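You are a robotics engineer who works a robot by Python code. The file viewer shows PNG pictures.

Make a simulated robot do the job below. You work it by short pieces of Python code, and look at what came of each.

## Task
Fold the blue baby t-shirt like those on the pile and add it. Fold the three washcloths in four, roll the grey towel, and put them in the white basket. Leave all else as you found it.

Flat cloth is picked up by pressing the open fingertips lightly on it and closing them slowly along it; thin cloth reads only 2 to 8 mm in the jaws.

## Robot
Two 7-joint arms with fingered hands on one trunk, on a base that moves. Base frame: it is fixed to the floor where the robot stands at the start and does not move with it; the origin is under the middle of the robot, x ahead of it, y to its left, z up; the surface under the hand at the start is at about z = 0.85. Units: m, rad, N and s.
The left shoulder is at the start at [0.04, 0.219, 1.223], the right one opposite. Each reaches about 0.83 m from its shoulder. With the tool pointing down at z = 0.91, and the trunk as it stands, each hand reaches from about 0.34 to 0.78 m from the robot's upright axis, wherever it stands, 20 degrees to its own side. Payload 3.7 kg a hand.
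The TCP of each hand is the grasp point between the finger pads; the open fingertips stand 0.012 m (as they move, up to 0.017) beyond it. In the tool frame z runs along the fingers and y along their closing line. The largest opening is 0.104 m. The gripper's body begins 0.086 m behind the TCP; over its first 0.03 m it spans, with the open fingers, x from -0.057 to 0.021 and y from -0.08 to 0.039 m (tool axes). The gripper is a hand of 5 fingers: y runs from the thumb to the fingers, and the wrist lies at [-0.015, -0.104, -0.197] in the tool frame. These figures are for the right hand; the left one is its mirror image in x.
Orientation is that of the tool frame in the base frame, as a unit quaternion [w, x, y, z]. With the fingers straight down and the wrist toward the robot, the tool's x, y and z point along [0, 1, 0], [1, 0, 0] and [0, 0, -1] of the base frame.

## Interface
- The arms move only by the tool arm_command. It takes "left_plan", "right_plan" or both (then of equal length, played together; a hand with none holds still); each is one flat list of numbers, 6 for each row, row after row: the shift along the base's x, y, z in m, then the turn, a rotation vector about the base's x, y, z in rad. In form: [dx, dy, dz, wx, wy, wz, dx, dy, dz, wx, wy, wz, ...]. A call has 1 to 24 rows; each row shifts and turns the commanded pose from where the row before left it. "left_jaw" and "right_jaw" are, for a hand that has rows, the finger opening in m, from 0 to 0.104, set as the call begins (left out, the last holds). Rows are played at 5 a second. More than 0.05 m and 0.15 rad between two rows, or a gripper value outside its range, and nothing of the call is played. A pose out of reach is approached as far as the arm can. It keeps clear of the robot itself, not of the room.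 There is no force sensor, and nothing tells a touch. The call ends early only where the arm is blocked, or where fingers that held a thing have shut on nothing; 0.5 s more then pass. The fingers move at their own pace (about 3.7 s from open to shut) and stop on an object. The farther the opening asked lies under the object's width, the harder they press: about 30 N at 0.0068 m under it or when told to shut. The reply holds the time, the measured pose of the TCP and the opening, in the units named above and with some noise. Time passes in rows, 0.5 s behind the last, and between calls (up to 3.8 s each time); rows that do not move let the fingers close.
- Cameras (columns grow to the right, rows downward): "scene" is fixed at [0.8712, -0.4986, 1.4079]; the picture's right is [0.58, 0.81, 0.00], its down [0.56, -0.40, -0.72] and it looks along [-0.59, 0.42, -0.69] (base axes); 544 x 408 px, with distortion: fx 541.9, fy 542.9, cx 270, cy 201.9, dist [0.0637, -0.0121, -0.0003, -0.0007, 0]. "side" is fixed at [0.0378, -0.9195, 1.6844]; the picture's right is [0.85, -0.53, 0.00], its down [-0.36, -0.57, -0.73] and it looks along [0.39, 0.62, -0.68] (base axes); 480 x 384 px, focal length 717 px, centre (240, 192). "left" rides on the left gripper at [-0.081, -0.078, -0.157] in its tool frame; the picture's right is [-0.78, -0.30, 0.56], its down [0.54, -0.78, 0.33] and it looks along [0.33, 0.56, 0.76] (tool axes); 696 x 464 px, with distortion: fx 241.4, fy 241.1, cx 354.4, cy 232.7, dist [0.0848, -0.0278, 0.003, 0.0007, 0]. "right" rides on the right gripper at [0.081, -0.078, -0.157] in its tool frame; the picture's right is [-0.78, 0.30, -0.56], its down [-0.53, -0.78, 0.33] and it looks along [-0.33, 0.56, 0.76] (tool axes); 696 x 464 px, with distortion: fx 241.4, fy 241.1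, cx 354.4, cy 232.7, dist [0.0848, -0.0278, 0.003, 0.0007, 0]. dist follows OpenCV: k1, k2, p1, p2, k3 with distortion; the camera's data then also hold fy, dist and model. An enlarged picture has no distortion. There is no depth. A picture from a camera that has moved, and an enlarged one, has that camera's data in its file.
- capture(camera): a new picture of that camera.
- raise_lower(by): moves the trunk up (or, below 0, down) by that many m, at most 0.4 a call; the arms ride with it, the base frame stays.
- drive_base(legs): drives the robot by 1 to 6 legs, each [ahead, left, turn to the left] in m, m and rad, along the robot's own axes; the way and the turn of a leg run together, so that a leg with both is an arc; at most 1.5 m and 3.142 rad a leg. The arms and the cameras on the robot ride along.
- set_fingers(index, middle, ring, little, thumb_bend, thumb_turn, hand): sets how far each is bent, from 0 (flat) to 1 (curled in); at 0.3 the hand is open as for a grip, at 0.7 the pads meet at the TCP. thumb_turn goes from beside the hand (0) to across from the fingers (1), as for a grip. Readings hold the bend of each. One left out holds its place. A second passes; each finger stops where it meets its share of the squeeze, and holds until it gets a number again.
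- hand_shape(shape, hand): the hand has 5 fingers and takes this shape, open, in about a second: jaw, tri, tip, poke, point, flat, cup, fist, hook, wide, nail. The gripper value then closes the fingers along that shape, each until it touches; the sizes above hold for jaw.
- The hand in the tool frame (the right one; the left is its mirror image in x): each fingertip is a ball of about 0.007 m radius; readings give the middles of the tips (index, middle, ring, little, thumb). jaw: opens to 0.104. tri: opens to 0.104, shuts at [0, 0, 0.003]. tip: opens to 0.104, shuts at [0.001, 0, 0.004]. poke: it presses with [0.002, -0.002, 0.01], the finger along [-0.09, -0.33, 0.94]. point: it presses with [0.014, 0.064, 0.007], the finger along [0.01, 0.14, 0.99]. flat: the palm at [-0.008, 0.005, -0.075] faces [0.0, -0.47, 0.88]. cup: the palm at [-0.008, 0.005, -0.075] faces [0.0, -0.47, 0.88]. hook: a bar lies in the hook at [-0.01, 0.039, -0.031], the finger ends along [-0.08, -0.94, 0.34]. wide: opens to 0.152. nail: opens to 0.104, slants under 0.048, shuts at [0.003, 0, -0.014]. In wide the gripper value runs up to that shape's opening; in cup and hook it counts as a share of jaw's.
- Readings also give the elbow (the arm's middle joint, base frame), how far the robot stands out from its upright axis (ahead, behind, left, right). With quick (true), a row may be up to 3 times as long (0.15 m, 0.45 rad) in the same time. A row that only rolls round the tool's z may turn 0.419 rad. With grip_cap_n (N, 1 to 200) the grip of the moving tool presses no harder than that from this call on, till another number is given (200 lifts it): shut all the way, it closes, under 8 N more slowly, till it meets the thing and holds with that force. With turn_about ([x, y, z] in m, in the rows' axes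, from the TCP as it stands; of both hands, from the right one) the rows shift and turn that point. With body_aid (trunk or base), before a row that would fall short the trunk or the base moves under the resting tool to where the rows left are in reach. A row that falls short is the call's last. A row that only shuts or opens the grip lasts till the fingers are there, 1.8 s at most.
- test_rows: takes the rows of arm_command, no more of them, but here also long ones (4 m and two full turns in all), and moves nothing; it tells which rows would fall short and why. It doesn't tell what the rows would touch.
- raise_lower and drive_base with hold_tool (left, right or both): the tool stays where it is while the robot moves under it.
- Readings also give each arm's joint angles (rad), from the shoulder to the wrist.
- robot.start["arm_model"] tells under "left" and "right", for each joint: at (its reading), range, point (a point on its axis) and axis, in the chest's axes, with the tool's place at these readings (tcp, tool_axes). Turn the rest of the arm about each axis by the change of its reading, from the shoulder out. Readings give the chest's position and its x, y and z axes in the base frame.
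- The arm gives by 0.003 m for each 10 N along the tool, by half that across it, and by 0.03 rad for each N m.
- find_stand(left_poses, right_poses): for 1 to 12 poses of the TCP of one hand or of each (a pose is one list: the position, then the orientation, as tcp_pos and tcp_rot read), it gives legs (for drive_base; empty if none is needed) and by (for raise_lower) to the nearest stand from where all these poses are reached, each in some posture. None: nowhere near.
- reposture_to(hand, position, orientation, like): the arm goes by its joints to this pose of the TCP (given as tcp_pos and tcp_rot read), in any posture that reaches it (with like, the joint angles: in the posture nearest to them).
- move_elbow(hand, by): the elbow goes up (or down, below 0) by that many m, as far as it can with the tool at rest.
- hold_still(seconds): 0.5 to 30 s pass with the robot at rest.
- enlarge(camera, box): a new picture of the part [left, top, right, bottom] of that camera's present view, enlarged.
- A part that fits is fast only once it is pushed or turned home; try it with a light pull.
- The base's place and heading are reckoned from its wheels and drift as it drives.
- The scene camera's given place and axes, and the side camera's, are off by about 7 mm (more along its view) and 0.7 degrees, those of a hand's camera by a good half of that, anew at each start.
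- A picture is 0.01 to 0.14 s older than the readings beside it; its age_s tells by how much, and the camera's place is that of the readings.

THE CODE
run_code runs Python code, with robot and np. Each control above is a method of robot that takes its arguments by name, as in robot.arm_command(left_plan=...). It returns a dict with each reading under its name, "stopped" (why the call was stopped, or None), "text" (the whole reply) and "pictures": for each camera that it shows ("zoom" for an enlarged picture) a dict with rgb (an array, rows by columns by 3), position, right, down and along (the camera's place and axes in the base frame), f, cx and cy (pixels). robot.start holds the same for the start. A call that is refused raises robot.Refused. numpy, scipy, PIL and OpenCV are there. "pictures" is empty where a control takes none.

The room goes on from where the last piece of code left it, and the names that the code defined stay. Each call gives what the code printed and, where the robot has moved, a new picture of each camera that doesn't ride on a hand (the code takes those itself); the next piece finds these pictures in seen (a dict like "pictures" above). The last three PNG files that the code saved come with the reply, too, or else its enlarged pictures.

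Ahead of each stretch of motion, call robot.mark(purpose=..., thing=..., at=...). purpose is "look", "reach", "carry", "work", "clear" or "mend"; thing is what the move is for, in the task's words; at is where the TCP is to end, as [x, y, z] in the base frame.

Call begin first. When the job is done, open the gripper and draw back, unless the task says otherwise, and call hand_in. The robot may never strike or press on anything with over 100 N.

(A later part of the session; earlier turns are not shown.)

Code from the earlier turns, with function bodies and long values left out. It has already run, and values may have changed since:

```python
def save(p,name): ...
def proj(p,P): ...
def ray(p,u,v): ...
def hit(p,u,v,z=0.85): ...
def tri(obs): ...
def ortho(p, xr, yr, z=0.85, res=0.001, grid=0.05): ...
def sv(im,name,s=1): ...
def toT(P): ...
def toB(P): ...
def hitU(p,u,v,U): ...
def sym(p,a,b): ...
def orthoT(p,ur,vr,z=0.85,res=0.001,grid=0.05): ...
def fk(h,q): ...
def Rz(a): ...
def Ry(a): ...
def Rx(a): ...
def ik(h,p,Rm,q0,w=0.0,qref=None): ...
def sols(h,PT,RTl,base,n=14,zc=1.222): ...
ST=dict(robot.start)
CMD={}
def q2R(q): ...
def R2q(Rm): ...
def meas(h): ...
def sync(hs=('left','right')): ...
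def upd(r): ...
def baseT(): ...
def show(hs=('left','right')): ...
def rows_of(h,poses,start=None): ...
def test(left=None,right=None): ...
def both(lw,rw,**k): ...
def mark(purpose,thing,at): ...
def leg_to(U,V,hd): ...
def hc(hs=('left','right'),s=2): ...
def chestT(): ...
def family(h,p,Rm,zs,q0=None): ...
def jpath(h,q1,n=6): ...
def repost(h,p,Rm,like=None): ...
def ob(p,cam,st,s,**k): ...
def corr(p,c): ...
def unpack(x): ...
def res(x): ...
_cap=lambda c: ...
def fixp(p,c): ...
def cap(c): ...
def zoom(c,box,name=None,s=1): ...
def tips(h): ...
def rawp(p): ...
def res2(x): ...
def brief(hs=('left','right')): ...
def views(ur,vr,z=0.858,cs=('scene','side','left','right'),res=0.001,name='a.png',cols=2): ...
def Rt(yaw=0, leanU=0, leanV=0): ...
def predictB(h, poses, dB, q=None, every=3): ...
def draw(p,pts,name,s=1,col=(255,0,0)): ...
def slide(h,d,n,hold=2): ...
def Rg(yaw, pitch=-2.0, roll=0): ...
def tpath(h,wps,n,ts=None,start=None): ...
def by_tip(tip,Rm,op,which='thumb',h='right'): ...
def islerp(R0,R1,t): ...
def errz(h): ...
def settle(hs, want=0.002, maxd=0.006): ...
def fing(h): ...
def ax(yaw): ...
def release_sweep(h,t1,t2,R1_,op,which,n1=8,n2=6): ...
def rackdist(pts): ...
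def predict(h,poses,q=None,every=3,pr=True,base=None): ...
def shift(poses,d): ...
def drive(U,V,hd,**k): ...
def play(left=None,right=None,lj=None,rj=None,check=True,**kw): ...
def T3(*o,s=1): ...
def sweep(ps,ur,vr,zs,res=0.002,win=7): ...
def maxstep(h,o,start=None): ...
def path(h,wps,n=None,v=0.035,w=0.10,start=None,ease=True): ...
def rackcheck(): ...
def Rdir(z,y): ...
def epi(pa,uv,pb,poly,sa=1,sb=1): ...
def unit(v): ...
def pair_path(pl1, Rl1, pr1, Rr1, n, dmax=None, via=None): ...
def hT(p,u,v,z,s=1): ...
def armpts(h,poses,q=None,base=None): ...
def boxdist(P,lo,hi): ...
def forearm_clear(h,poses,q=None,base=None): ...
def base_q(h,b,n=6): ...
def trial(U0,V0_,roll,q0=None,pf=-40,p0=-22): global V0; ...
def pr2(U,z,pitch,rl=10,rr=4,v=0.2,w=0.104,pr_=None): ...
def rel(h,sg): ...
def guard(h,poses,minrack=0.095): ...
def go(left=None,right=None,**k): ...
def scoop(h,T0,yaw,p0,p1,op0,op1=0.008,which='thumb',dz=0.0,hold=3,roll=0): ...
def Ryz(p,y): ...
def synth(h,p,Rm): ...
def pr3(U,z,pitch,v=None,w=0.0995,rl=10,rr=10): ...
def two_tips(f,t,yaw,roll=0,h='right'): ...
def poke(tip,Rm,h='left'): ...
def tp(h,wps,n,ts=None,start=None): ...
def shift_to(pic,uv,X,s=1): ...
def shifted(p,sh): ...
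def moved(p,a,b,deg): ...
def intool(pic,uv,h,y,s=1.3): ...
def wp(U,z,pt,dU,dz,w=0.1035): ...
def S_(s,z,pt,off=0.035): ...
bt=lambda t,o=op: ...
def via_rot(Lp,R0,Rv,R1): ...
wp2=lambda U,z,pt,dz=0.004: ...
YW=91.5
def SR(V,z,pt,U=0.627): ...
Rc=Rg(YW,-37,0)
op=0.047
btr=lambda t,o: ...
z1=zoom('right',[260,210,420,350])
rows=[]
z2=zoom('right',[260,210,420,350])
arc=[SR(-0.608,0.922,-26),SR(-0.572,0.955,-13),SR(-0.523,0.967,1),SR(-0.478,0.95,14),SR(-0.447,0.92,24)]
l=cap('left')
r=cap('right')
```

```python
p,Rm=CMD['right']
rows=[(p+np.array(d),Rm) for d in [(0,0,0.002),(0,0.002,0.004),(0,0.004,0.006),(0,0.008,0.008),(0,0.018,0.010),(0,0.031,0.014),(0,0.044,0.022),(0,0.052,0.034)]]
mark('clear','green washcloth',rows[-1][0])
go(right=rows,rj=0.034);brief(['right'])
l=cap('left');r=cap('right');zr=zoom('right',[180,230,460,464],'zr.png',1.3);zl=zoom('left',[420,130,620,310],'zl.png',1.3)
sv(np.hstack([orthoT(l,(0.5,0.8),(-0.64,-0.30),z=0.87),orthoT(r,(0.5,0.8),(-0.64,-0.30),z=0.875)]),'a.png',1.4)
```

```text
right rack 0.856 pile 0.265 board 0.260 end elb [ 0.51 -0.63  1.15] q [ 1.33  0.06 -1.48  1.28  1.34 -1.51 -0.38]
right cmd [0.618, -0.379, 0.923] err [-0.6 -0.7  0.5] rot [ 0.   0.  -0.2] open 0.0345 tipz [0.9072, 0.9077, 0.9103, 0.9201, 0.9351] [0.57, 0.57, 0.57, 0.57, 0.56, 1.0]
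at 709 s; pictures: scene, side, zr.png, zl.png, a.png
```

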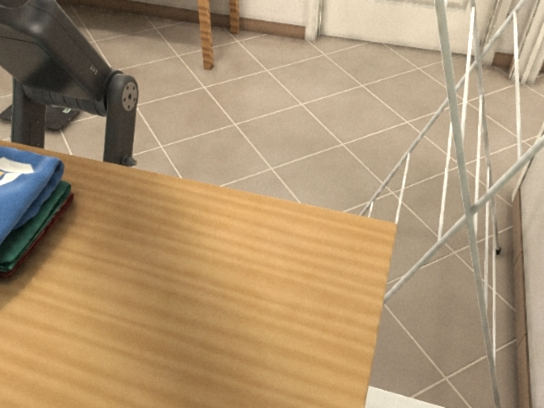

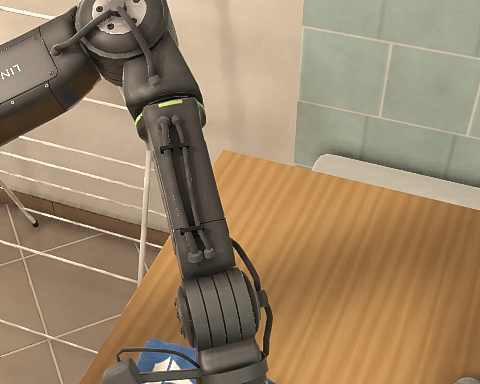

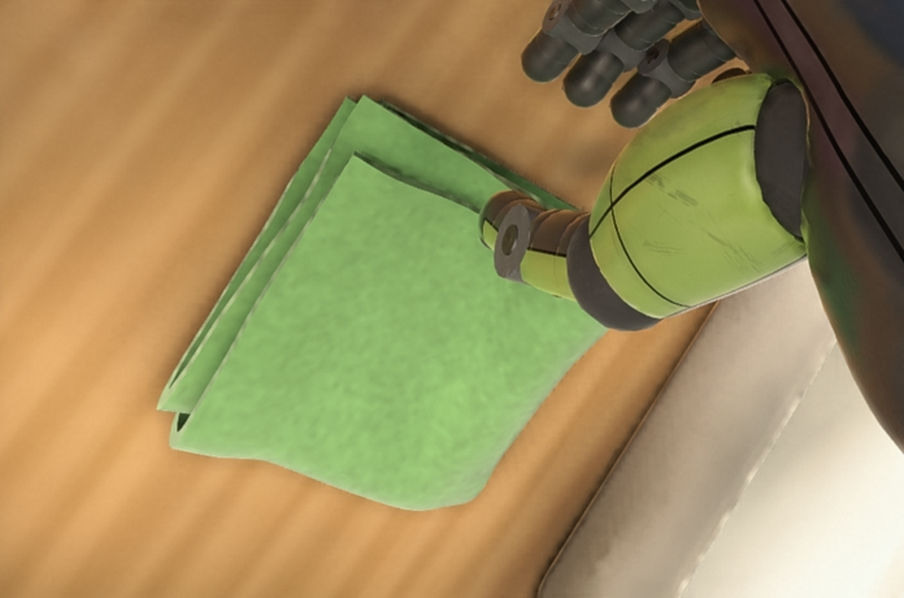

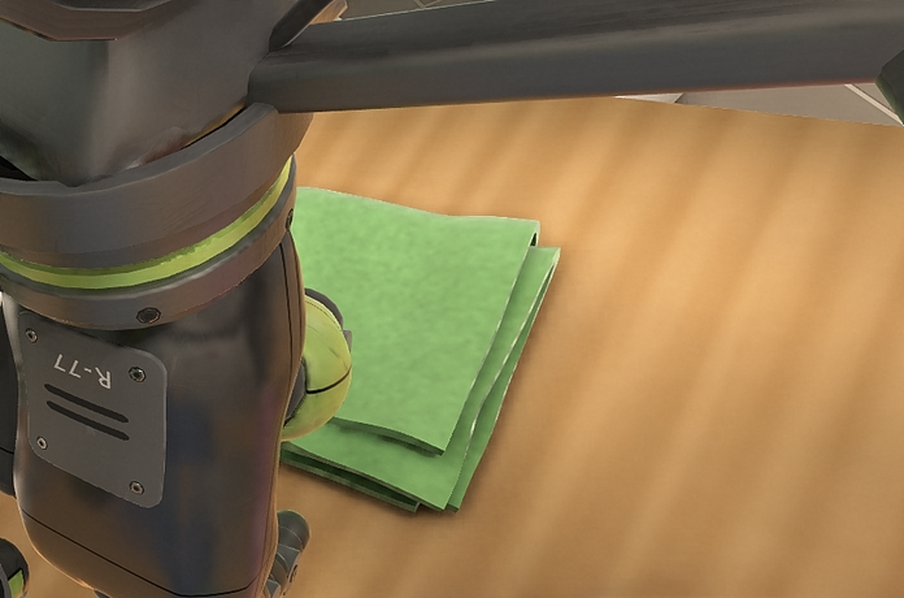

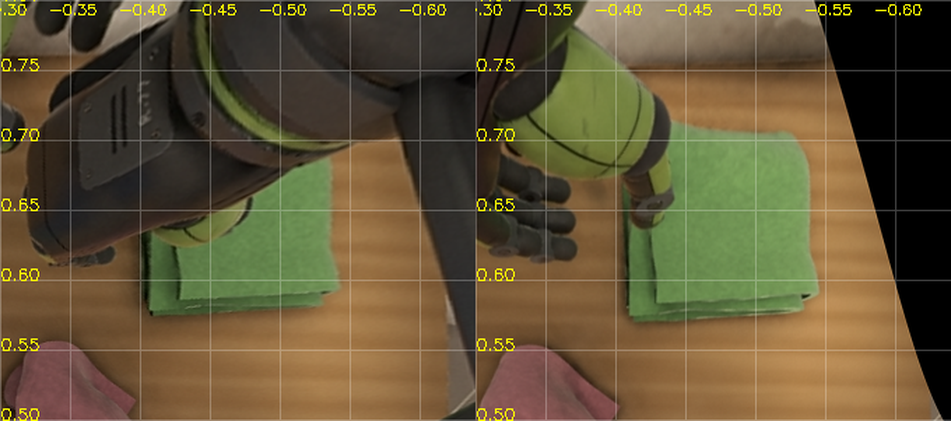

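```python
Cs=np.array([0.641,-0.473,0.0]);opL=0.06
RW=[([0.618,-0.45,0.955],Rg(YW,20)),([0.615,-0.62,0.95],Rg(YW,-8)),([0.61,-0.735,0.915],Rg(YW,-30))]
Rp=tp('right',RW,14)
LW=[([0.655,-0.36,0.975],Rg(-55,-4,-8)),([0.643,-0.45,0.93],Rg(-85,2,0)),(Cs+[0,0,0.905],Rg(-92,3,0))]
Lp=[CMD['left']]*3+tp('left',LW,13);Rp+=[Rp[-1]]*(len(Lp)-len(Rp));print(len(Lp),len(Rp))
mark('reach','green washcloth',Cs+[0,0,0.878])
go(left=Lp,right=Rp,lj=opL,rj=0.05);brief()
l=cap('left');r=cap('right');zr=zoom('right',[120,100,400,340],'zr.png',1.3);zl=zoom('left',[300,190,580,440],'zl.png',1.3)
sv(np.hstack([orthoT(l,(0.5,0.8),(-0.64,-0.30),z=0.873),orthoT(r,(0.5,0.8),(-0.64,-0.30),z=0.875)]),'a.png',1.4)
```

```text
21 21
left rack 0.400 pile 0.234 board 0.254 end elb [ 0.52 -0.14  1.2 ] q [ 1.53  0.21 -1.91  1.31  2.04 -0.74 -0.75]
right rack 0.859 pile 0.279 board 0.299 end elb [ 0.35 -0.88  1.1 ] q [ 0.78  0.98 -0.86  1.02  2.38 -1.58 -1.8 ]
left cmd [0.641, -0.473, 0.905] err [-0.4 -0.5  0.7] rot [-0.1 -0.1  0.1] open 0.0606 tipz [0.8996, 0.8992, 0.9035, 0.9156, 0.904] [0.47, 0.47, 0.47, 0.47, 0.47, 1.0]
right cmd [0.61, -0.735, 0.915] err [-0.  -0.4  0.1] rot [ 0.   0.1 -0.2] open 0.0486 tipz [0.9279, 0.9274, 0.9309, 0.9422, 0.8958] [0.51, 0.51, 0.51, 0.51, 0.52, 1.0]
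at 714 s; pictures: scene, side, zr.png, zl.png, a.png
```

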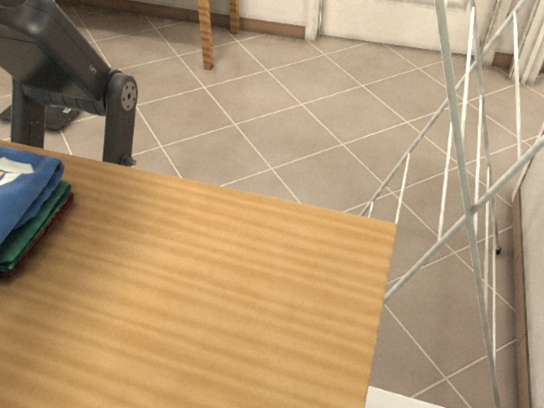

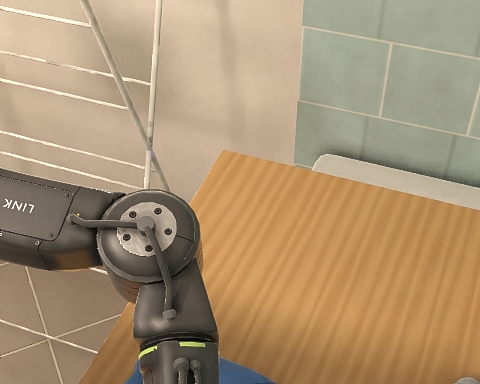

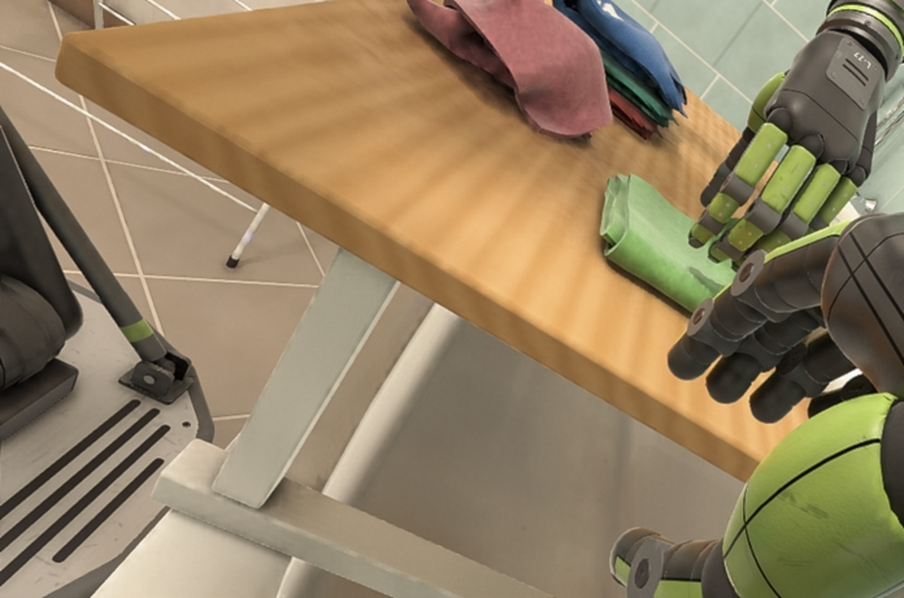

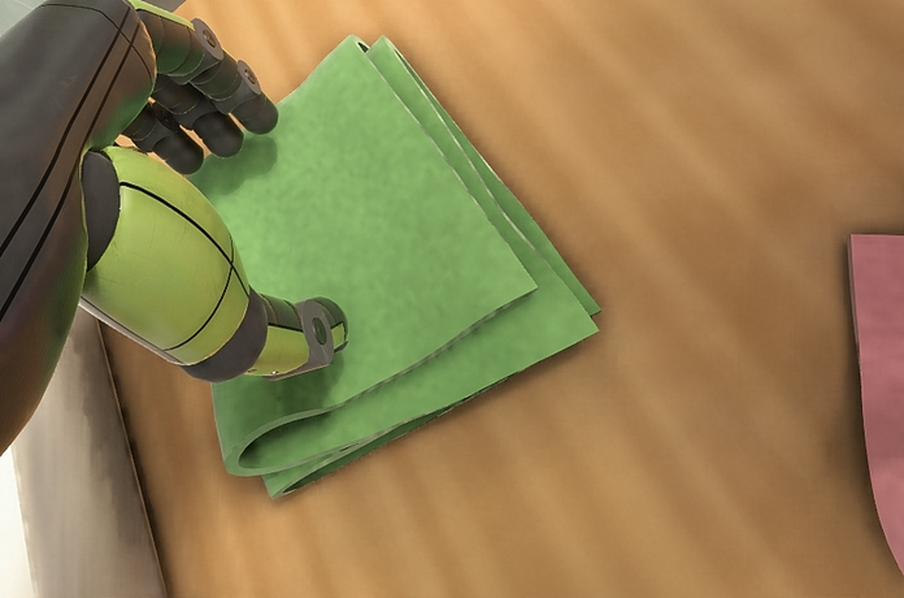

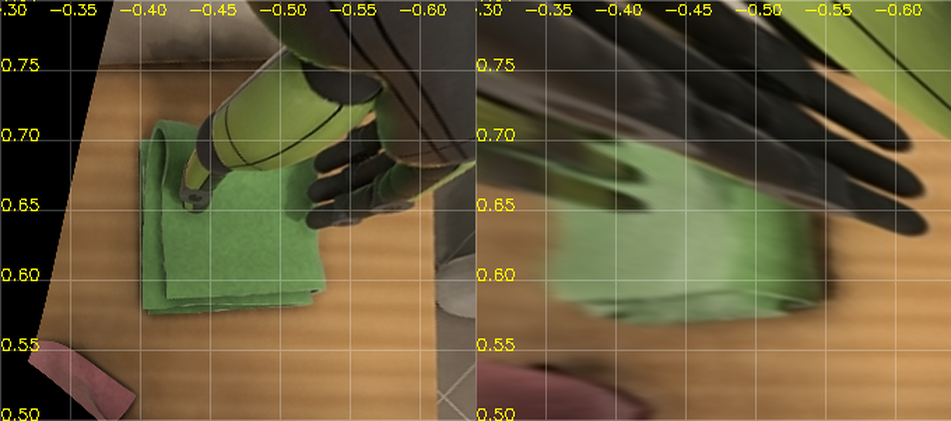

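```python
play(left=tp('left',[([0.641,-0.470,0.881],Rg(-92,3,0))],4));brief(['left'])
zl=zoom('left',[300,190,580,440]);zr=zoom('right',[260,130,400,260])
sv(np.vstack([zl['rgb'],zr['rgb']]),'c.png',1.2)
```

```text
left cmd [0.641, -0.47, 0.881] err [-0.4 -0.4  1.5] rot [-0.1 -0.1  0.2] open 0.0606 tipz [0.8764, 0.876, 0.8803, 0.8924, 0.8811] [0.47, 0.47, 0.47, 0.47, 0.47, 1.0]
at 716 s; pictures: scene, side, c.png
```

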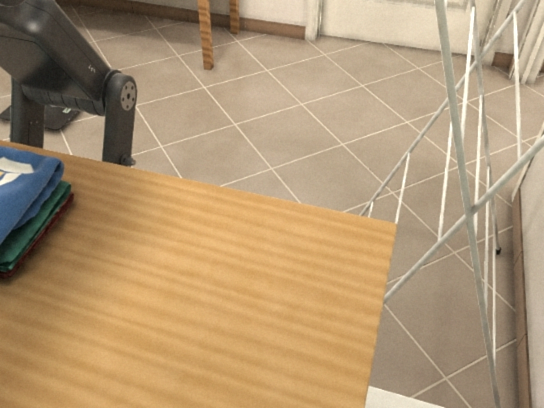

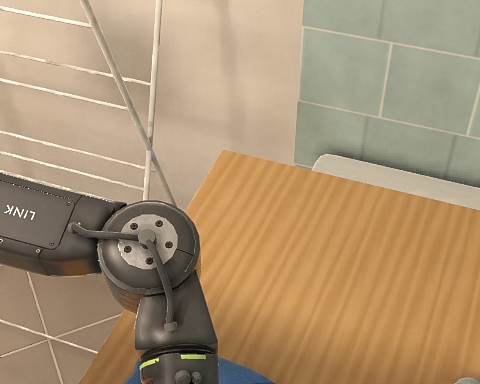

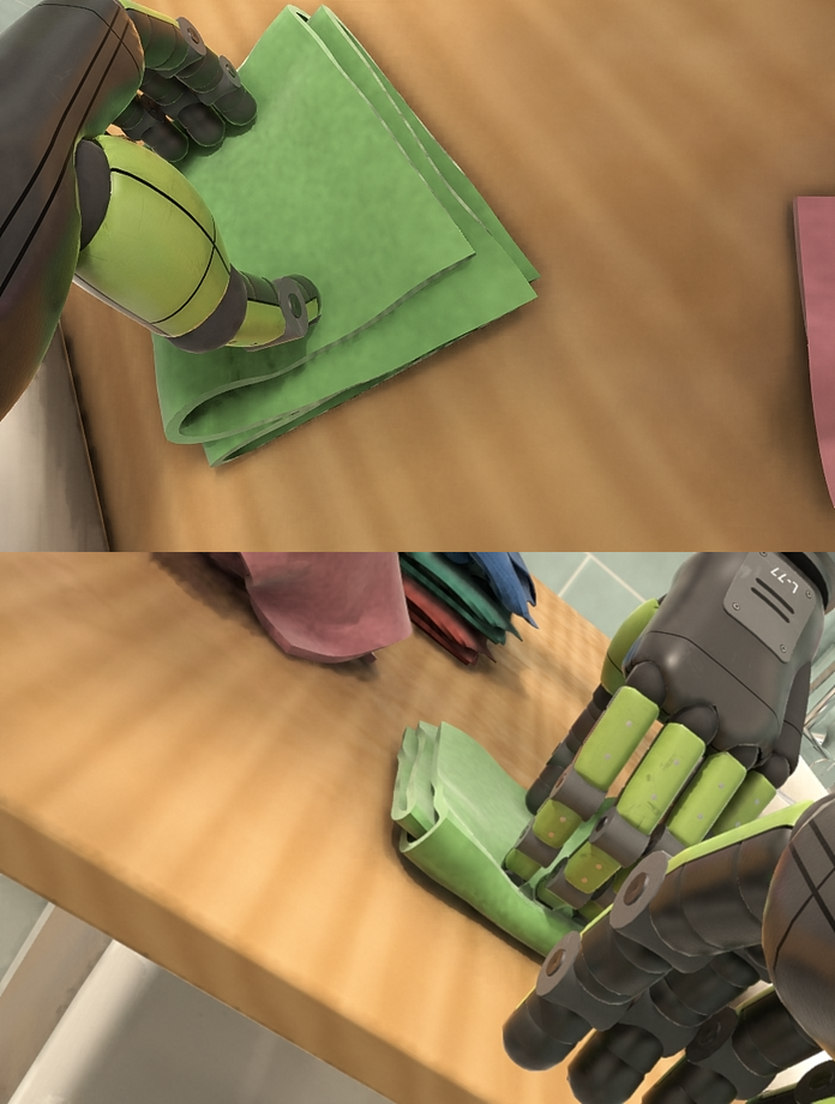

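```python
mark('carry','green washcloth',[0.62,-0.591,0.879])
p,_=CMD['left'];n=14;rows=[(np.array([0.641,-0.470,0.879]),Rg(-92,0.5,0))]
for i in range(n):
    t=(i+1)/n;s=0.7*t+0.3*(0.5-0.5*np.cos(np.pi*t))
    rows.append((np.array([0.641,-0.470,0.879])+np.array([-0.02,-0.121,0])*s,Rg(-92+89*s,0.5,0)))
go(left=rows);brief(['left'])
l=cap('left');r=cap('right');zr=zoom('right',[200,130,420,340]);zl=zoom('left',[300,190,580,440])
sv(np.vstack([zl['rgb'],zr['rgb']]),'c.png',1.2)
sv(np.hstack([orthoT(l,(0.5,0.8),(-0.70,-0.45),z=0.868),orthoT(r,(0.5,0.8),(-0.70,-0.45),z=0.868)]),'a.png',1.4)
```

```text
left rack 0.516 pile 0.204 board 0.224 end elb [ 0.5  -0.3   1.18] q [ 1.43 -0.26 -1.92  1.28  0.85 -1.27  1.74]
left cmd [0.621, -0.591, 0.879] err [-0.5  0.2  0.2] rot [-0.   0.1  0.1] open 0.0597 tipz [0.8746, 0.8742, 0.8785, 0.8906, 0.8763] [0.47, 0.47, 0.47, 0.47, 0.47, 0.99]
at 719 s; pictures: scene, side, c.png, a.png
```

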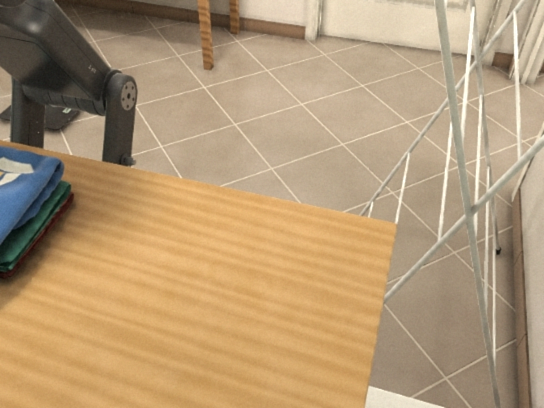

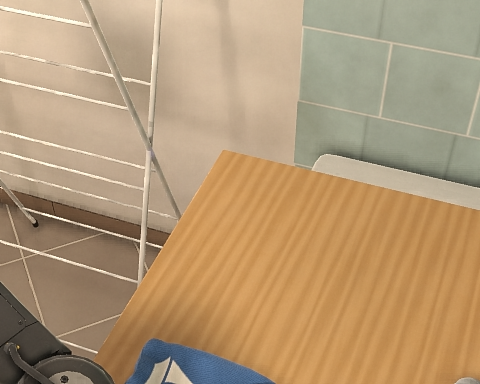

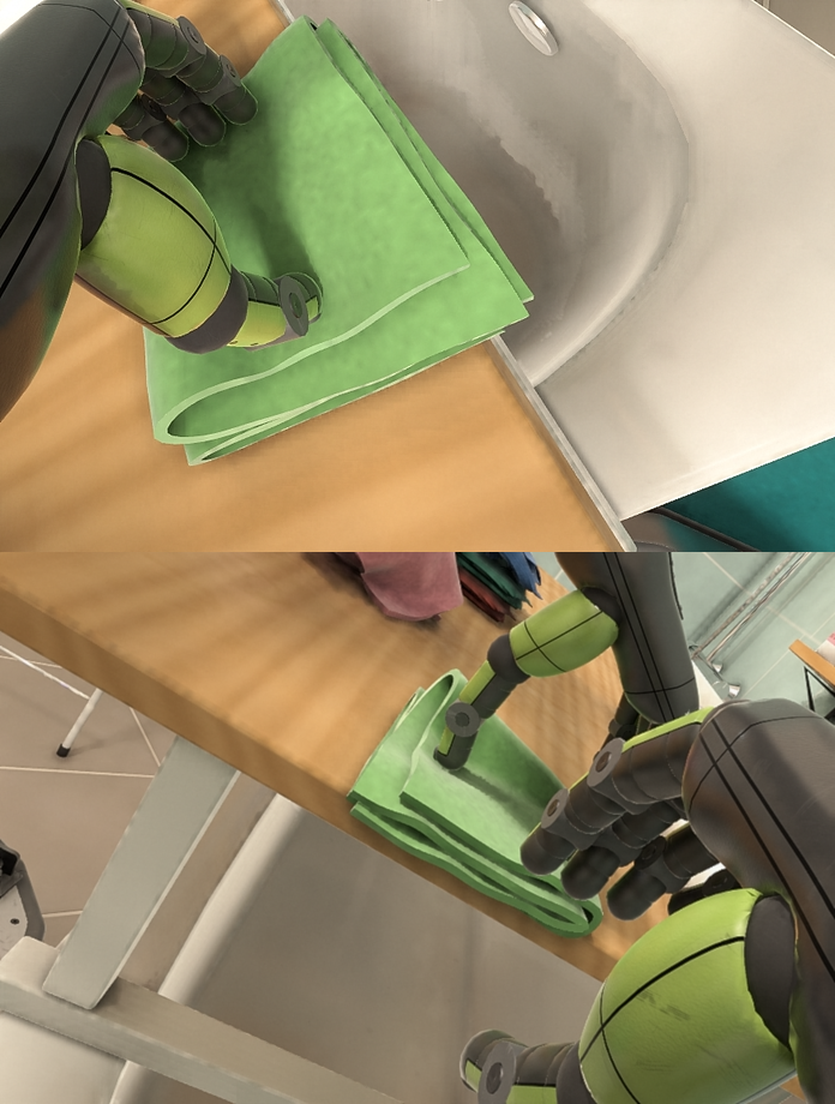

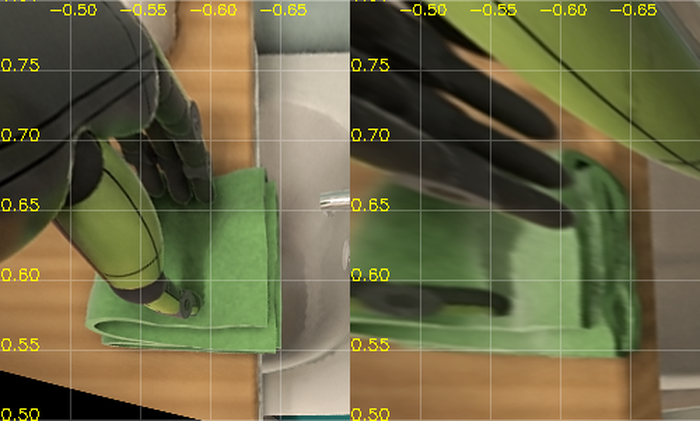

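```python
play(left=slide('left',[0,-0.019,0],3,0))
p,Rm=CMD['left'];Rc=Rg(90,-37,0);btr=lambda t,o:by_tip(t,Rc,o,'thumb','right');op=0.056
Lp=tp('left',[(p+[0,0,0.02],Rm),(p+[0.01,0.08,0.07],Rg(-15,-3,-5)),([0.68,-0.36,1.02],Rg(-35,-8,-15))],12,ts=[1,2.5,5])
Rp=[CMD['right']]*5+tp('right',[btr([0.607,-0.695,0.853],op)],len(Lp)-5)
mark('reach','green washcloth',[0.607,-0.63,0.885])
go(left=Lp,right=Rp,rj=op);brief()
l=cap('left');r=cap('right');zr=zoom('right',[220,170,420,360],'zr.png',1.3)
sv(np.hstack([orthoT(l,(0.5,0.8),(-0.70,-0.45),z=0.872),orthoT(r,(0.5,0.8),(-0.70,-0.45),z=0.872)]),'a.png',1.4)
```

```text
left rack 0.457 pile 0.204 board 0.229 end elb [0.44 0.01 1.17] q [ 1.35  0.75 -1.38  1.79  1.3  -0.82  0.52]
right rack 0.931 pile 0.672 board 0.273 end elb [ 0.34 -0.87  1.06] q [ 0.66  0.89 -0.86  1.09  2.45 -1.43 -1.84]
left cmd [0.68, -0.36, 1.02] err [0.  0.1 0.9] rot [ 0.2 -0.1  0.3] open 0.0588 tipz [1.023, 1.019, 1.019, 1.0269, 1.0122] [0.47, 0.47, 0.47, 0.47, 0.48, 1.0]
right cmd [0.607, -0.6685, 0.8768] err [-0.5 -0.7  0. ] rot [-0.1  0.4 -0.1] open 0.0543 tipz [0.895, 0.8939, 0.8974, 0.9087, 0.853] [0.49, 0.48, 0.49, 0.49, 0.5, 1.0]
at 725 s; pictures: scene, side, zr.png, a.png
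```

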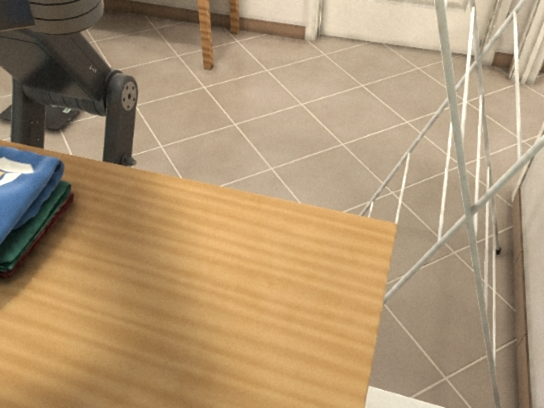

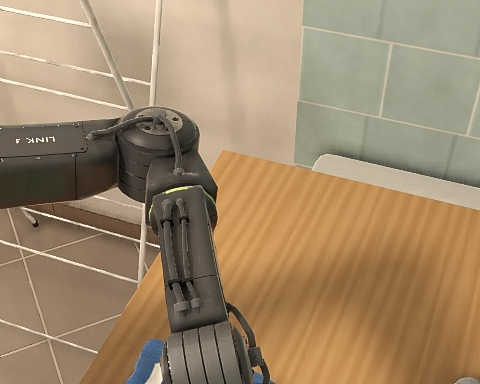

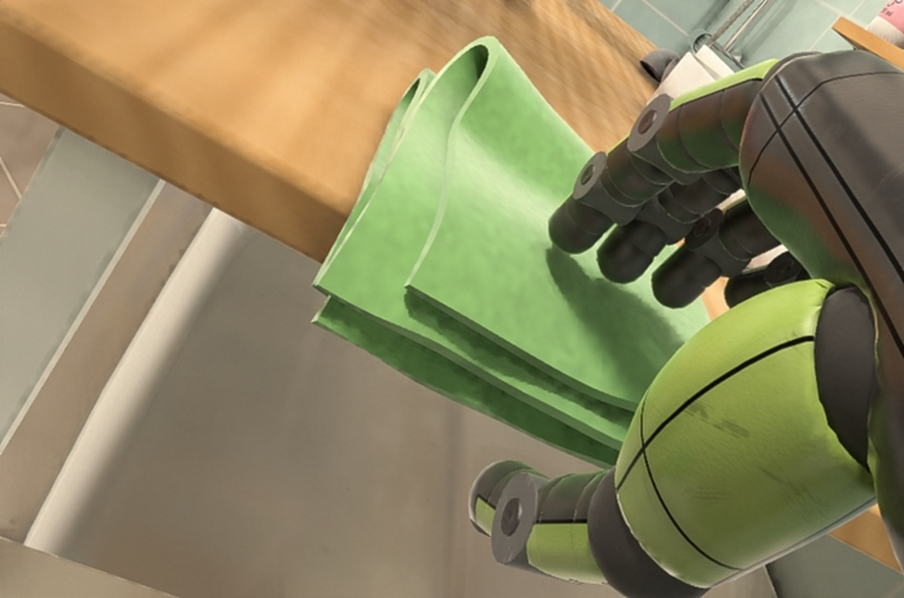

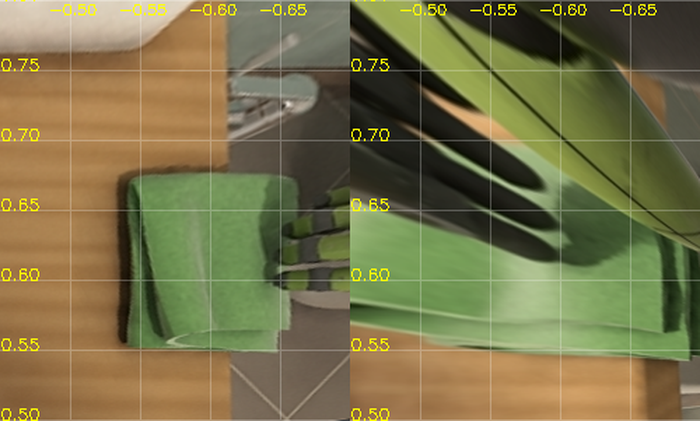

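```python
zl=zoom('left',[440,110,640,270],'zl.png',1.3);zr=zoom('right',[220,170,420,360],'zr.png',1.3)
o=toT(zr['position']);print(o)
for uv in [(314,322),(318,287),(408,287),(450,397),(600,465),(560,385)]:
    d=toT(ray(zr,uv[0]/1.3,uv[1]/1.3));print(uv,[(o+d*(Vv-o[1])/d[1]).round(3).tolist() for Vv in (-0.66,-0.67,-0.68)])
print([(proj(zl,toB(x))*1.3).round() for x in tips('right')])
```

```text
[ 0.521 -0.829  0.958]
(314, 322) [[0.554, -0.66, 0.842], [0.552, -0.67, 0.849], [0.55, -0.68, 0.855]]
(318, 287) [[0.549, -0.66, 0.851], [0.548, -0.67, 0.857], [0.546, -0.68, 0.864]]
(408, 287) [[0.567, -0.66, 0.864], [0.565, -0.67, 0.869], [0.562, -0.68, 0.875]]
(450, 397) [[0.596, -0.66, 0.841], [0.591, -0.67, 0.848], [0.587, -0.68, 0.855]]
(600, 465) [[0.646, -0.66, 0.845], [0.638, -0.67, 0.852], [0.631, -0.68, 0.859]]
(560, 385) [[0.618, -0.66, 0.861], [0.612, -0.67, 0.867], [0.607, -0.68, 0.873]]
[array([569., 224.]), array([510., 219.]), array([460., 199.]), array([425., 162.]), array([575., 202.])]
at 725 s; pictures: zl.png, zr.png
```

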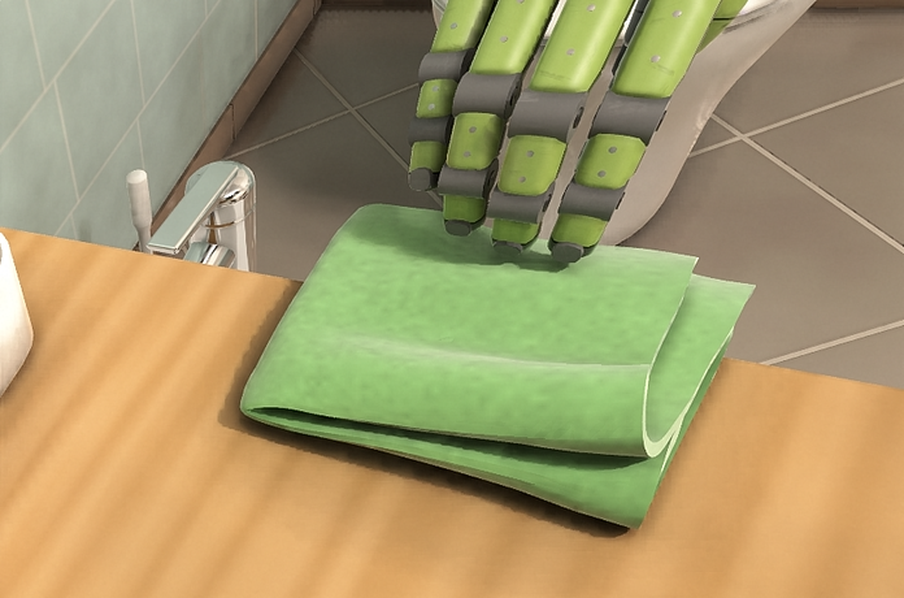

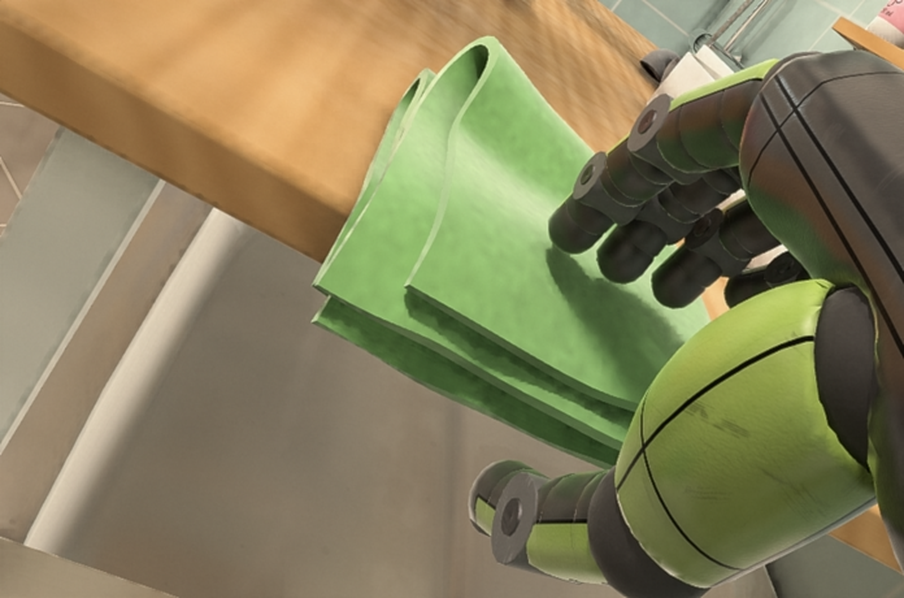

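```python
op=0.076
b2=lambda t,o,pt:by_tip(t,Rg(90,pt,0),o,'thumb','right')
Rp=tp('right',[b2([0.607,-0.692,0.834],0.068,-44),b2([0.607,-0.668,0.826],op,-48),b2([0.607,-0.652,0.829],op,-48),b2([0.607,-0.642,0.838],op,-47)],8)
go(right=Rp,rj=op);brief(['right']);print(ST['right_joint angles'])
zl=zoom('left',[440,110,640,270]);zr=zoom('right',[220,170,440,380]);sv(np.vstack([zl['rgb'],zr['rgb']]),'c.png',1.2)
```

```text
right rack 0.928 pile 0.629 board 0.218 end elb [ 0.35 -0.85  1.04] q [ 0.61  0.79 -0.85  1.06  2.55 -1.42 -1.9 ]
right cmd [0.607, -0.6132, 0.8733] err [-0.5 -0.6  0.3] rot [-0.1  0.2  0.1] open 0.075 tipz [0.9042, 0.9034, 0.9066, 0.9151, 0.8383] [0.41, 0.41, 0.41, 0.43, 0.42, 0.99]
[0.572, 0.768, -0.763, 1.075, 2.491, -1.431, -1.862]
at 727 s; pictures: scene, side, c.png
```

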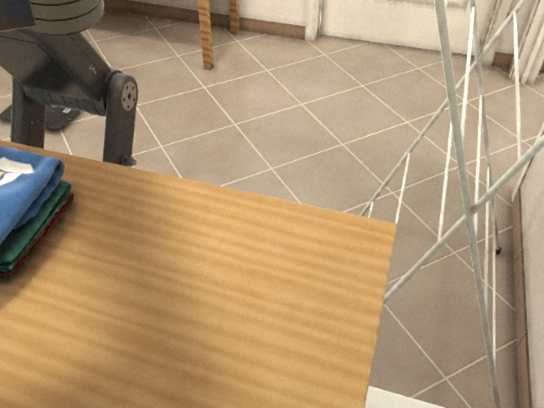

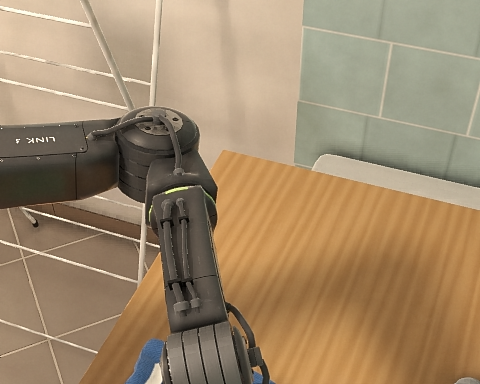

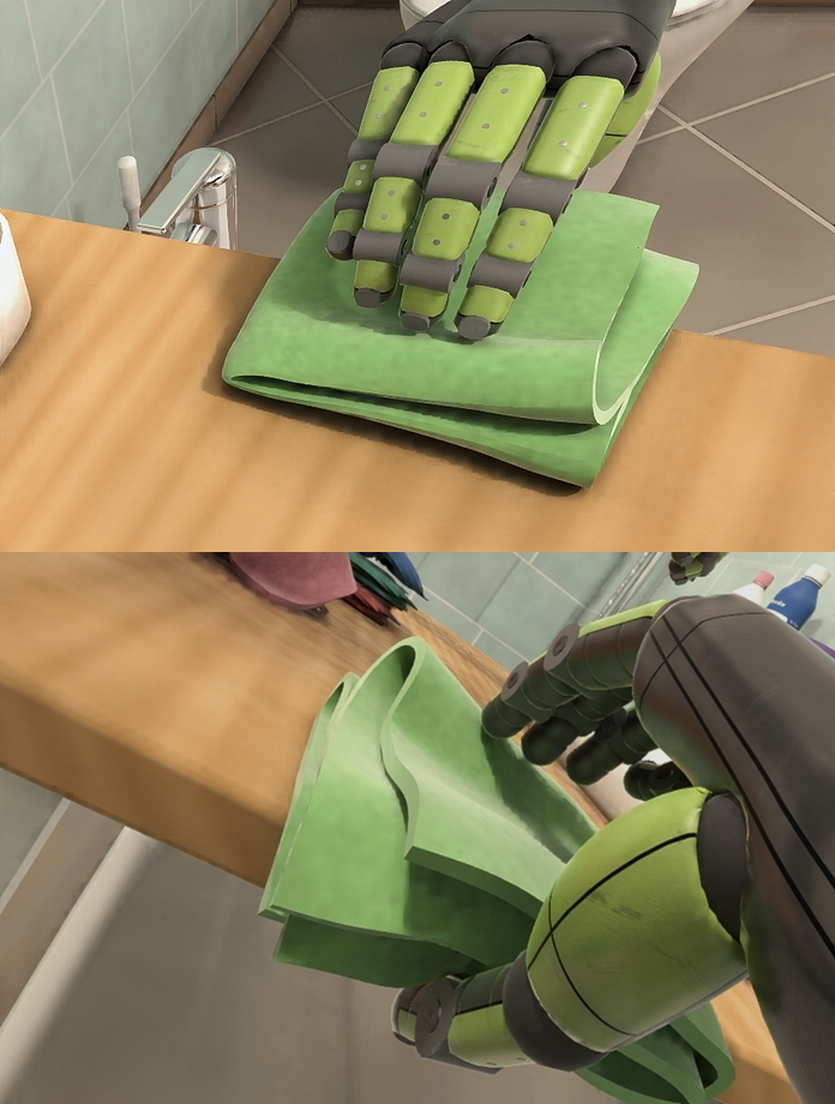

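```python
rows=[];n=12
for i in range(n):
    s=(i+1)/n;o_=max(op-0.0056*(i+1),0.010);pt=-47+5*s
    zf=0.905+0.004*np.sin(np.pi*s)-0.012*s*s
    zt=zf-(o_+0.015)*np.sin(np.radians(-pt))
    rows.append(b2([0.607,-0.642+0.002*s+0.004*max(0,s-0.7)/0.3,zt],o_,pt))
print([round(float((r_[0]+r_[1]@np.array([0,-0.0075-max(op-0.0056*(i+1),0.01)/2,0.003]))[2]),3) for i,r_ in enumerate(rows)])
play(right=rows+[rows[-1]]*2,rj=0.0);brief(['right'])
zl=zoom('left',[440,110,640,270]);zr=zoom('right',[220,170,440,380]);sv(np.vstack([zl['rgb'],zr['rgb']]),'c.png',1.2)
```

```text
[0.844, 0.849, 0.854, 0.858, 0.862, 0.866, 0.869, 0.871, 0.873, 0.875, 0.876, 0.876]
right cmd [0.607, -0.6287, 0.8869] err [-0.8 -0.3  0.4] rot [ 0.2 -0.   0.1] open 0.009 tipz [0.8848, 0.886, 0.8863, 0.924, 0.8716] [0.71, 0.71, 0.71, 0.45, 0.58, 1.0]
at 730 s; pictures: scene, side, c.png
```

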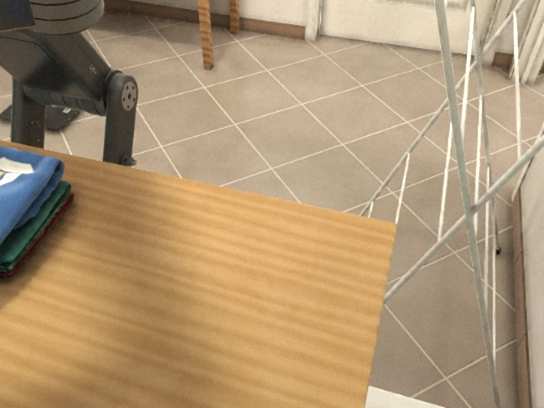

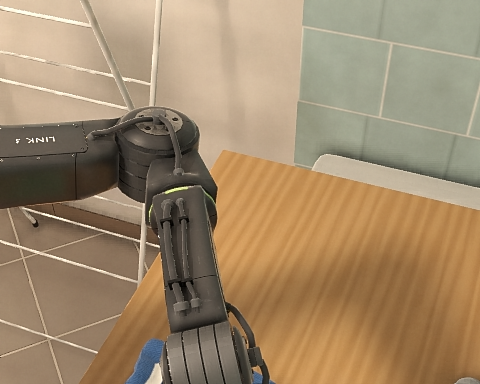

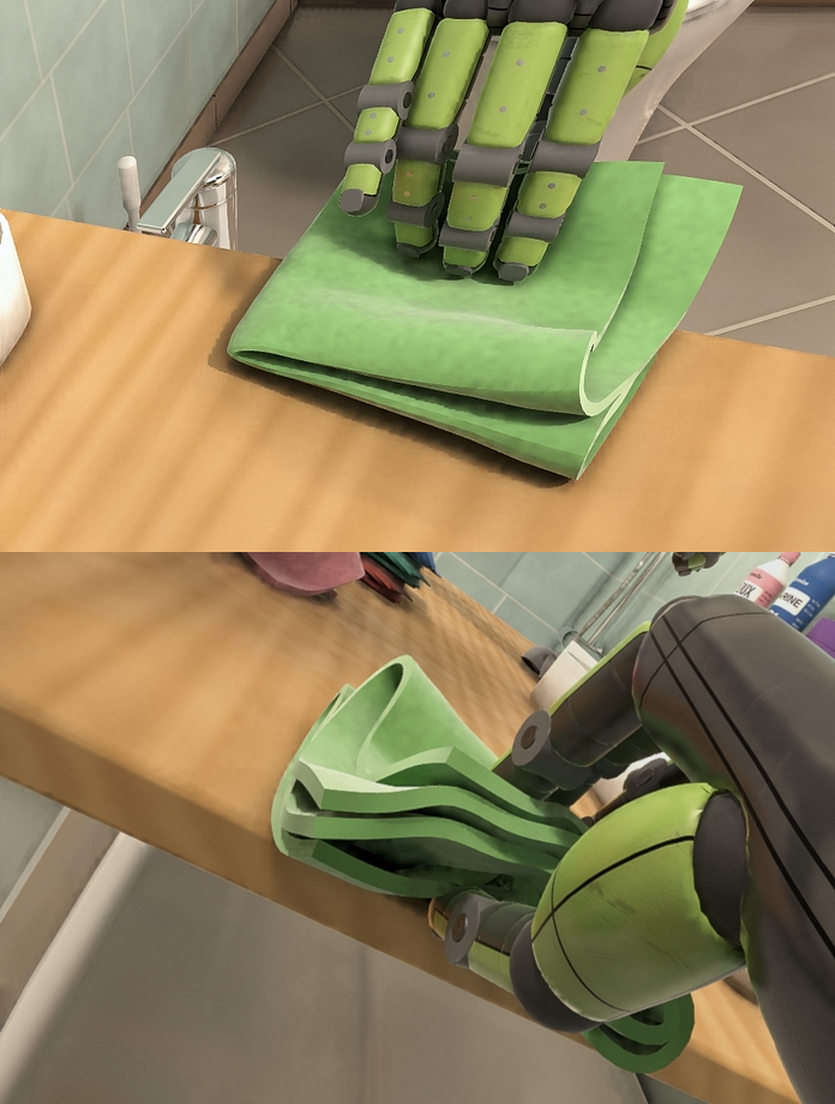

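```python
z0=zoom('right',[320,255,380,315])
mark('carry','green washcloth',[0.85,-0.50,0.89])
go(right=tp('right',[([0.612,-0.612,0.915],Rg(86,-41,0)),([0.622,-0.59,0.945],Rg(76,-40,0))],5));brief(['right'])
zl=zoom('left',[420,70,640,270]);zr=zoom('right',[240,200,440,400]);sv(np.vstack([zl['rgb'],zr['rgb']]),'c.png',1.2);sv(z0['rgb'],'b.png',1.2)
```

```text
right rack 0.928 pile 0.603 board 0.241 end elb [ 0.31 -0.89  1.07] q [ 0.52  0.98 -0.72  1.57  2.43 -0.93 -1.53]
right cmd [0.622, -0.59, 0.945] err [-0.7 -0.8  0.1] rot [ 0.2  0.3 -0.2] open 0.0006 tipz [0.9425, 0.9418, 0.9439, 0.9788, 0.9324] [0.71, 0.71, 0.72, 0.48, 0.62, 1.0]
at 732 s; pictures: scene, side, c.png, b.png
```

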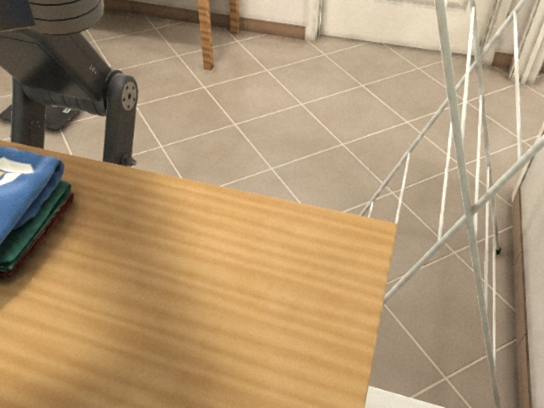

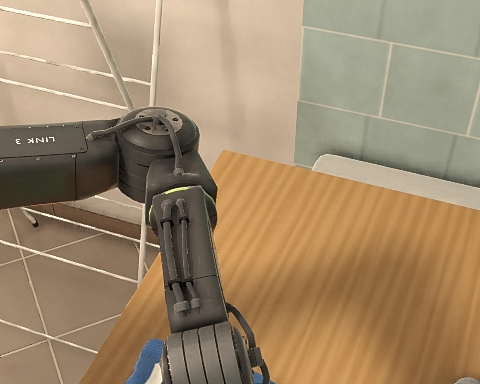

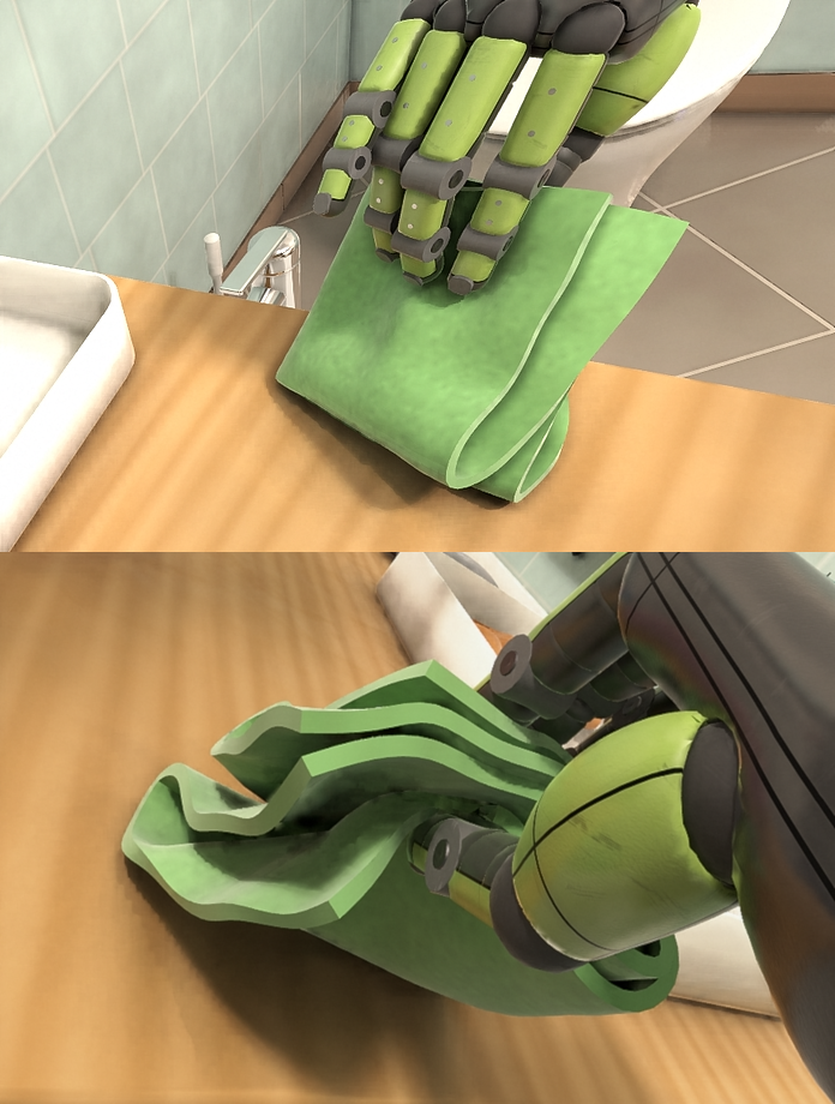

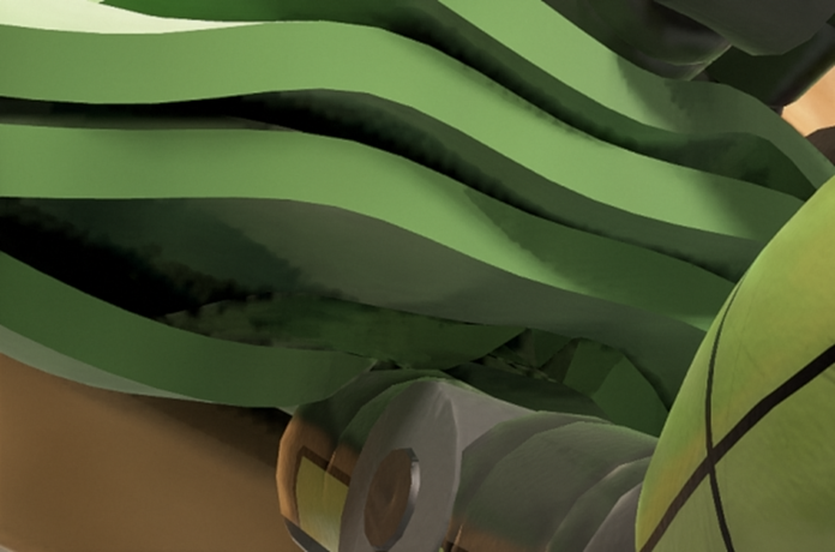

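```python
RW=[([0.64,-0.57,1.01],Rg(60,-36,0)),([0.73,-0.525,1.065],Rg(30,-35,0)),([0.85,-0.492,1.055],Rg(5,-40,0)),([0.895,-0.487,1.0],Rg(0,-42,0))]
Rp=tp('right',RW,16);print(len(Rp),test(right=Rp));q=predict('right',Rp,every=2)
A=tp('right',[([0.897,-0.487,0.965],Rg(0,-40,0)),([0.868,-0.487,0.925],Rg(0,-30,0)),([0.852,-0.487,0.892],Rg(0,-18,0))],8,start=Rp[-1]);predict('right',A,q=q,every=0)
LW=[([0.70,-0.27,1.04],Rg(-35,-12,-20))];guard('left',tp('left',LW,8))
```

```text
20 every row is in reach
0 [ 0.622 -0.589  0.954] elb [ 0.31  -0.893  1.077] q [ 0.54  1.01 -0.74  1.62  2.43 -0.88 -1.49] e 0.0000
2 [ 0.626 -0.584  0.975] elb [ 0.306 -0.903  1.092] q [ 0.57  1.07 -0.77  1.73  2.37 -0.75 -1.36] e 0.0000
4 [ 0.635 -0.574  1.   ] elb [ 0.307 -0.911  1.112] q [ 0.66  1.12 -0.84  1.86  2.25 -0.56 -1.13] e 0.0000
6 [ 0.656 -0.56   1.029] elb [ 0.321 -0.915  1.138] q [ 0.87  1.15 -1.04  1.98  1.79 -0.33 -0.54] e 0.0001
8 [ 0.703 -0.536  1.059] elb [ 0.358 -0.872  1.082] q [ 0.76  0.9  -0.76  2.02  0.85 -0.64  0.34] e 0.0001
10 [ 0.759 -0.515  1.064] elb [ 0.401 -0.806  1.045] q [ 0.78  0.62 -0.72  1.92  0.41 -0.9   0.58] e 0.0000
12 [ 0.824 -0.497  1.059] elb [ 0.433 -0.733  1.028] q [ 0.82  0.37 -0.73  1.69  0.03 -0.97  0.73] e 0.0000
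14 [ 0.861 -0.491  1.051] elb [ 0.446 -0.697  1.029] q [ 0.85  0.25 -0.73  1.5  -0.15 -0.93  0.82] e 0.0000
16 [ 0.882 -0.488  1.032] elb [ 0.45  -0.678  1.028] q [ 0.85  0.19 -0.73  1.36 -0.26 -0.86  0.89] e 0.0000
18 [ 0.893 -0.487  1.01 ] elb [ 0.449 -0.667  1.024] q [ 0.84  0.15 -0.73  1.27 -0.35 -0.79  0.96] e 0.0000
19 [ 0.895 -0.487  1.   ] elb [ 0.447 -0.664  1.022] q [ 0.83  0.14 -0.73  1.24 -0.38 -0.77  0.98] e 0.0000
right rack 0.928 worst err 0.0002 lowest elbow over board 1.02 end elb [ 0.447 -0.664  1.022] q [ 0.83  0.14 -0.73  1.24 -0.38 -0.77  0.98]
right rack 0.928 worst err 0.0000 lowest elbow over board 1.01 end elb [ 0.446 -0.66   1.02 ] q [ 0.83  0.13 -0.75  1.14  0.   -0.95  0.77]
left rack 0.399 pile 0.251 board 0.319 end elb [0.4  0.05 1.17] q [ 1.29  0.94 -1.28  1.68  1.7  -0.78  0.07]
at 732 s; pictures: scene, side
```

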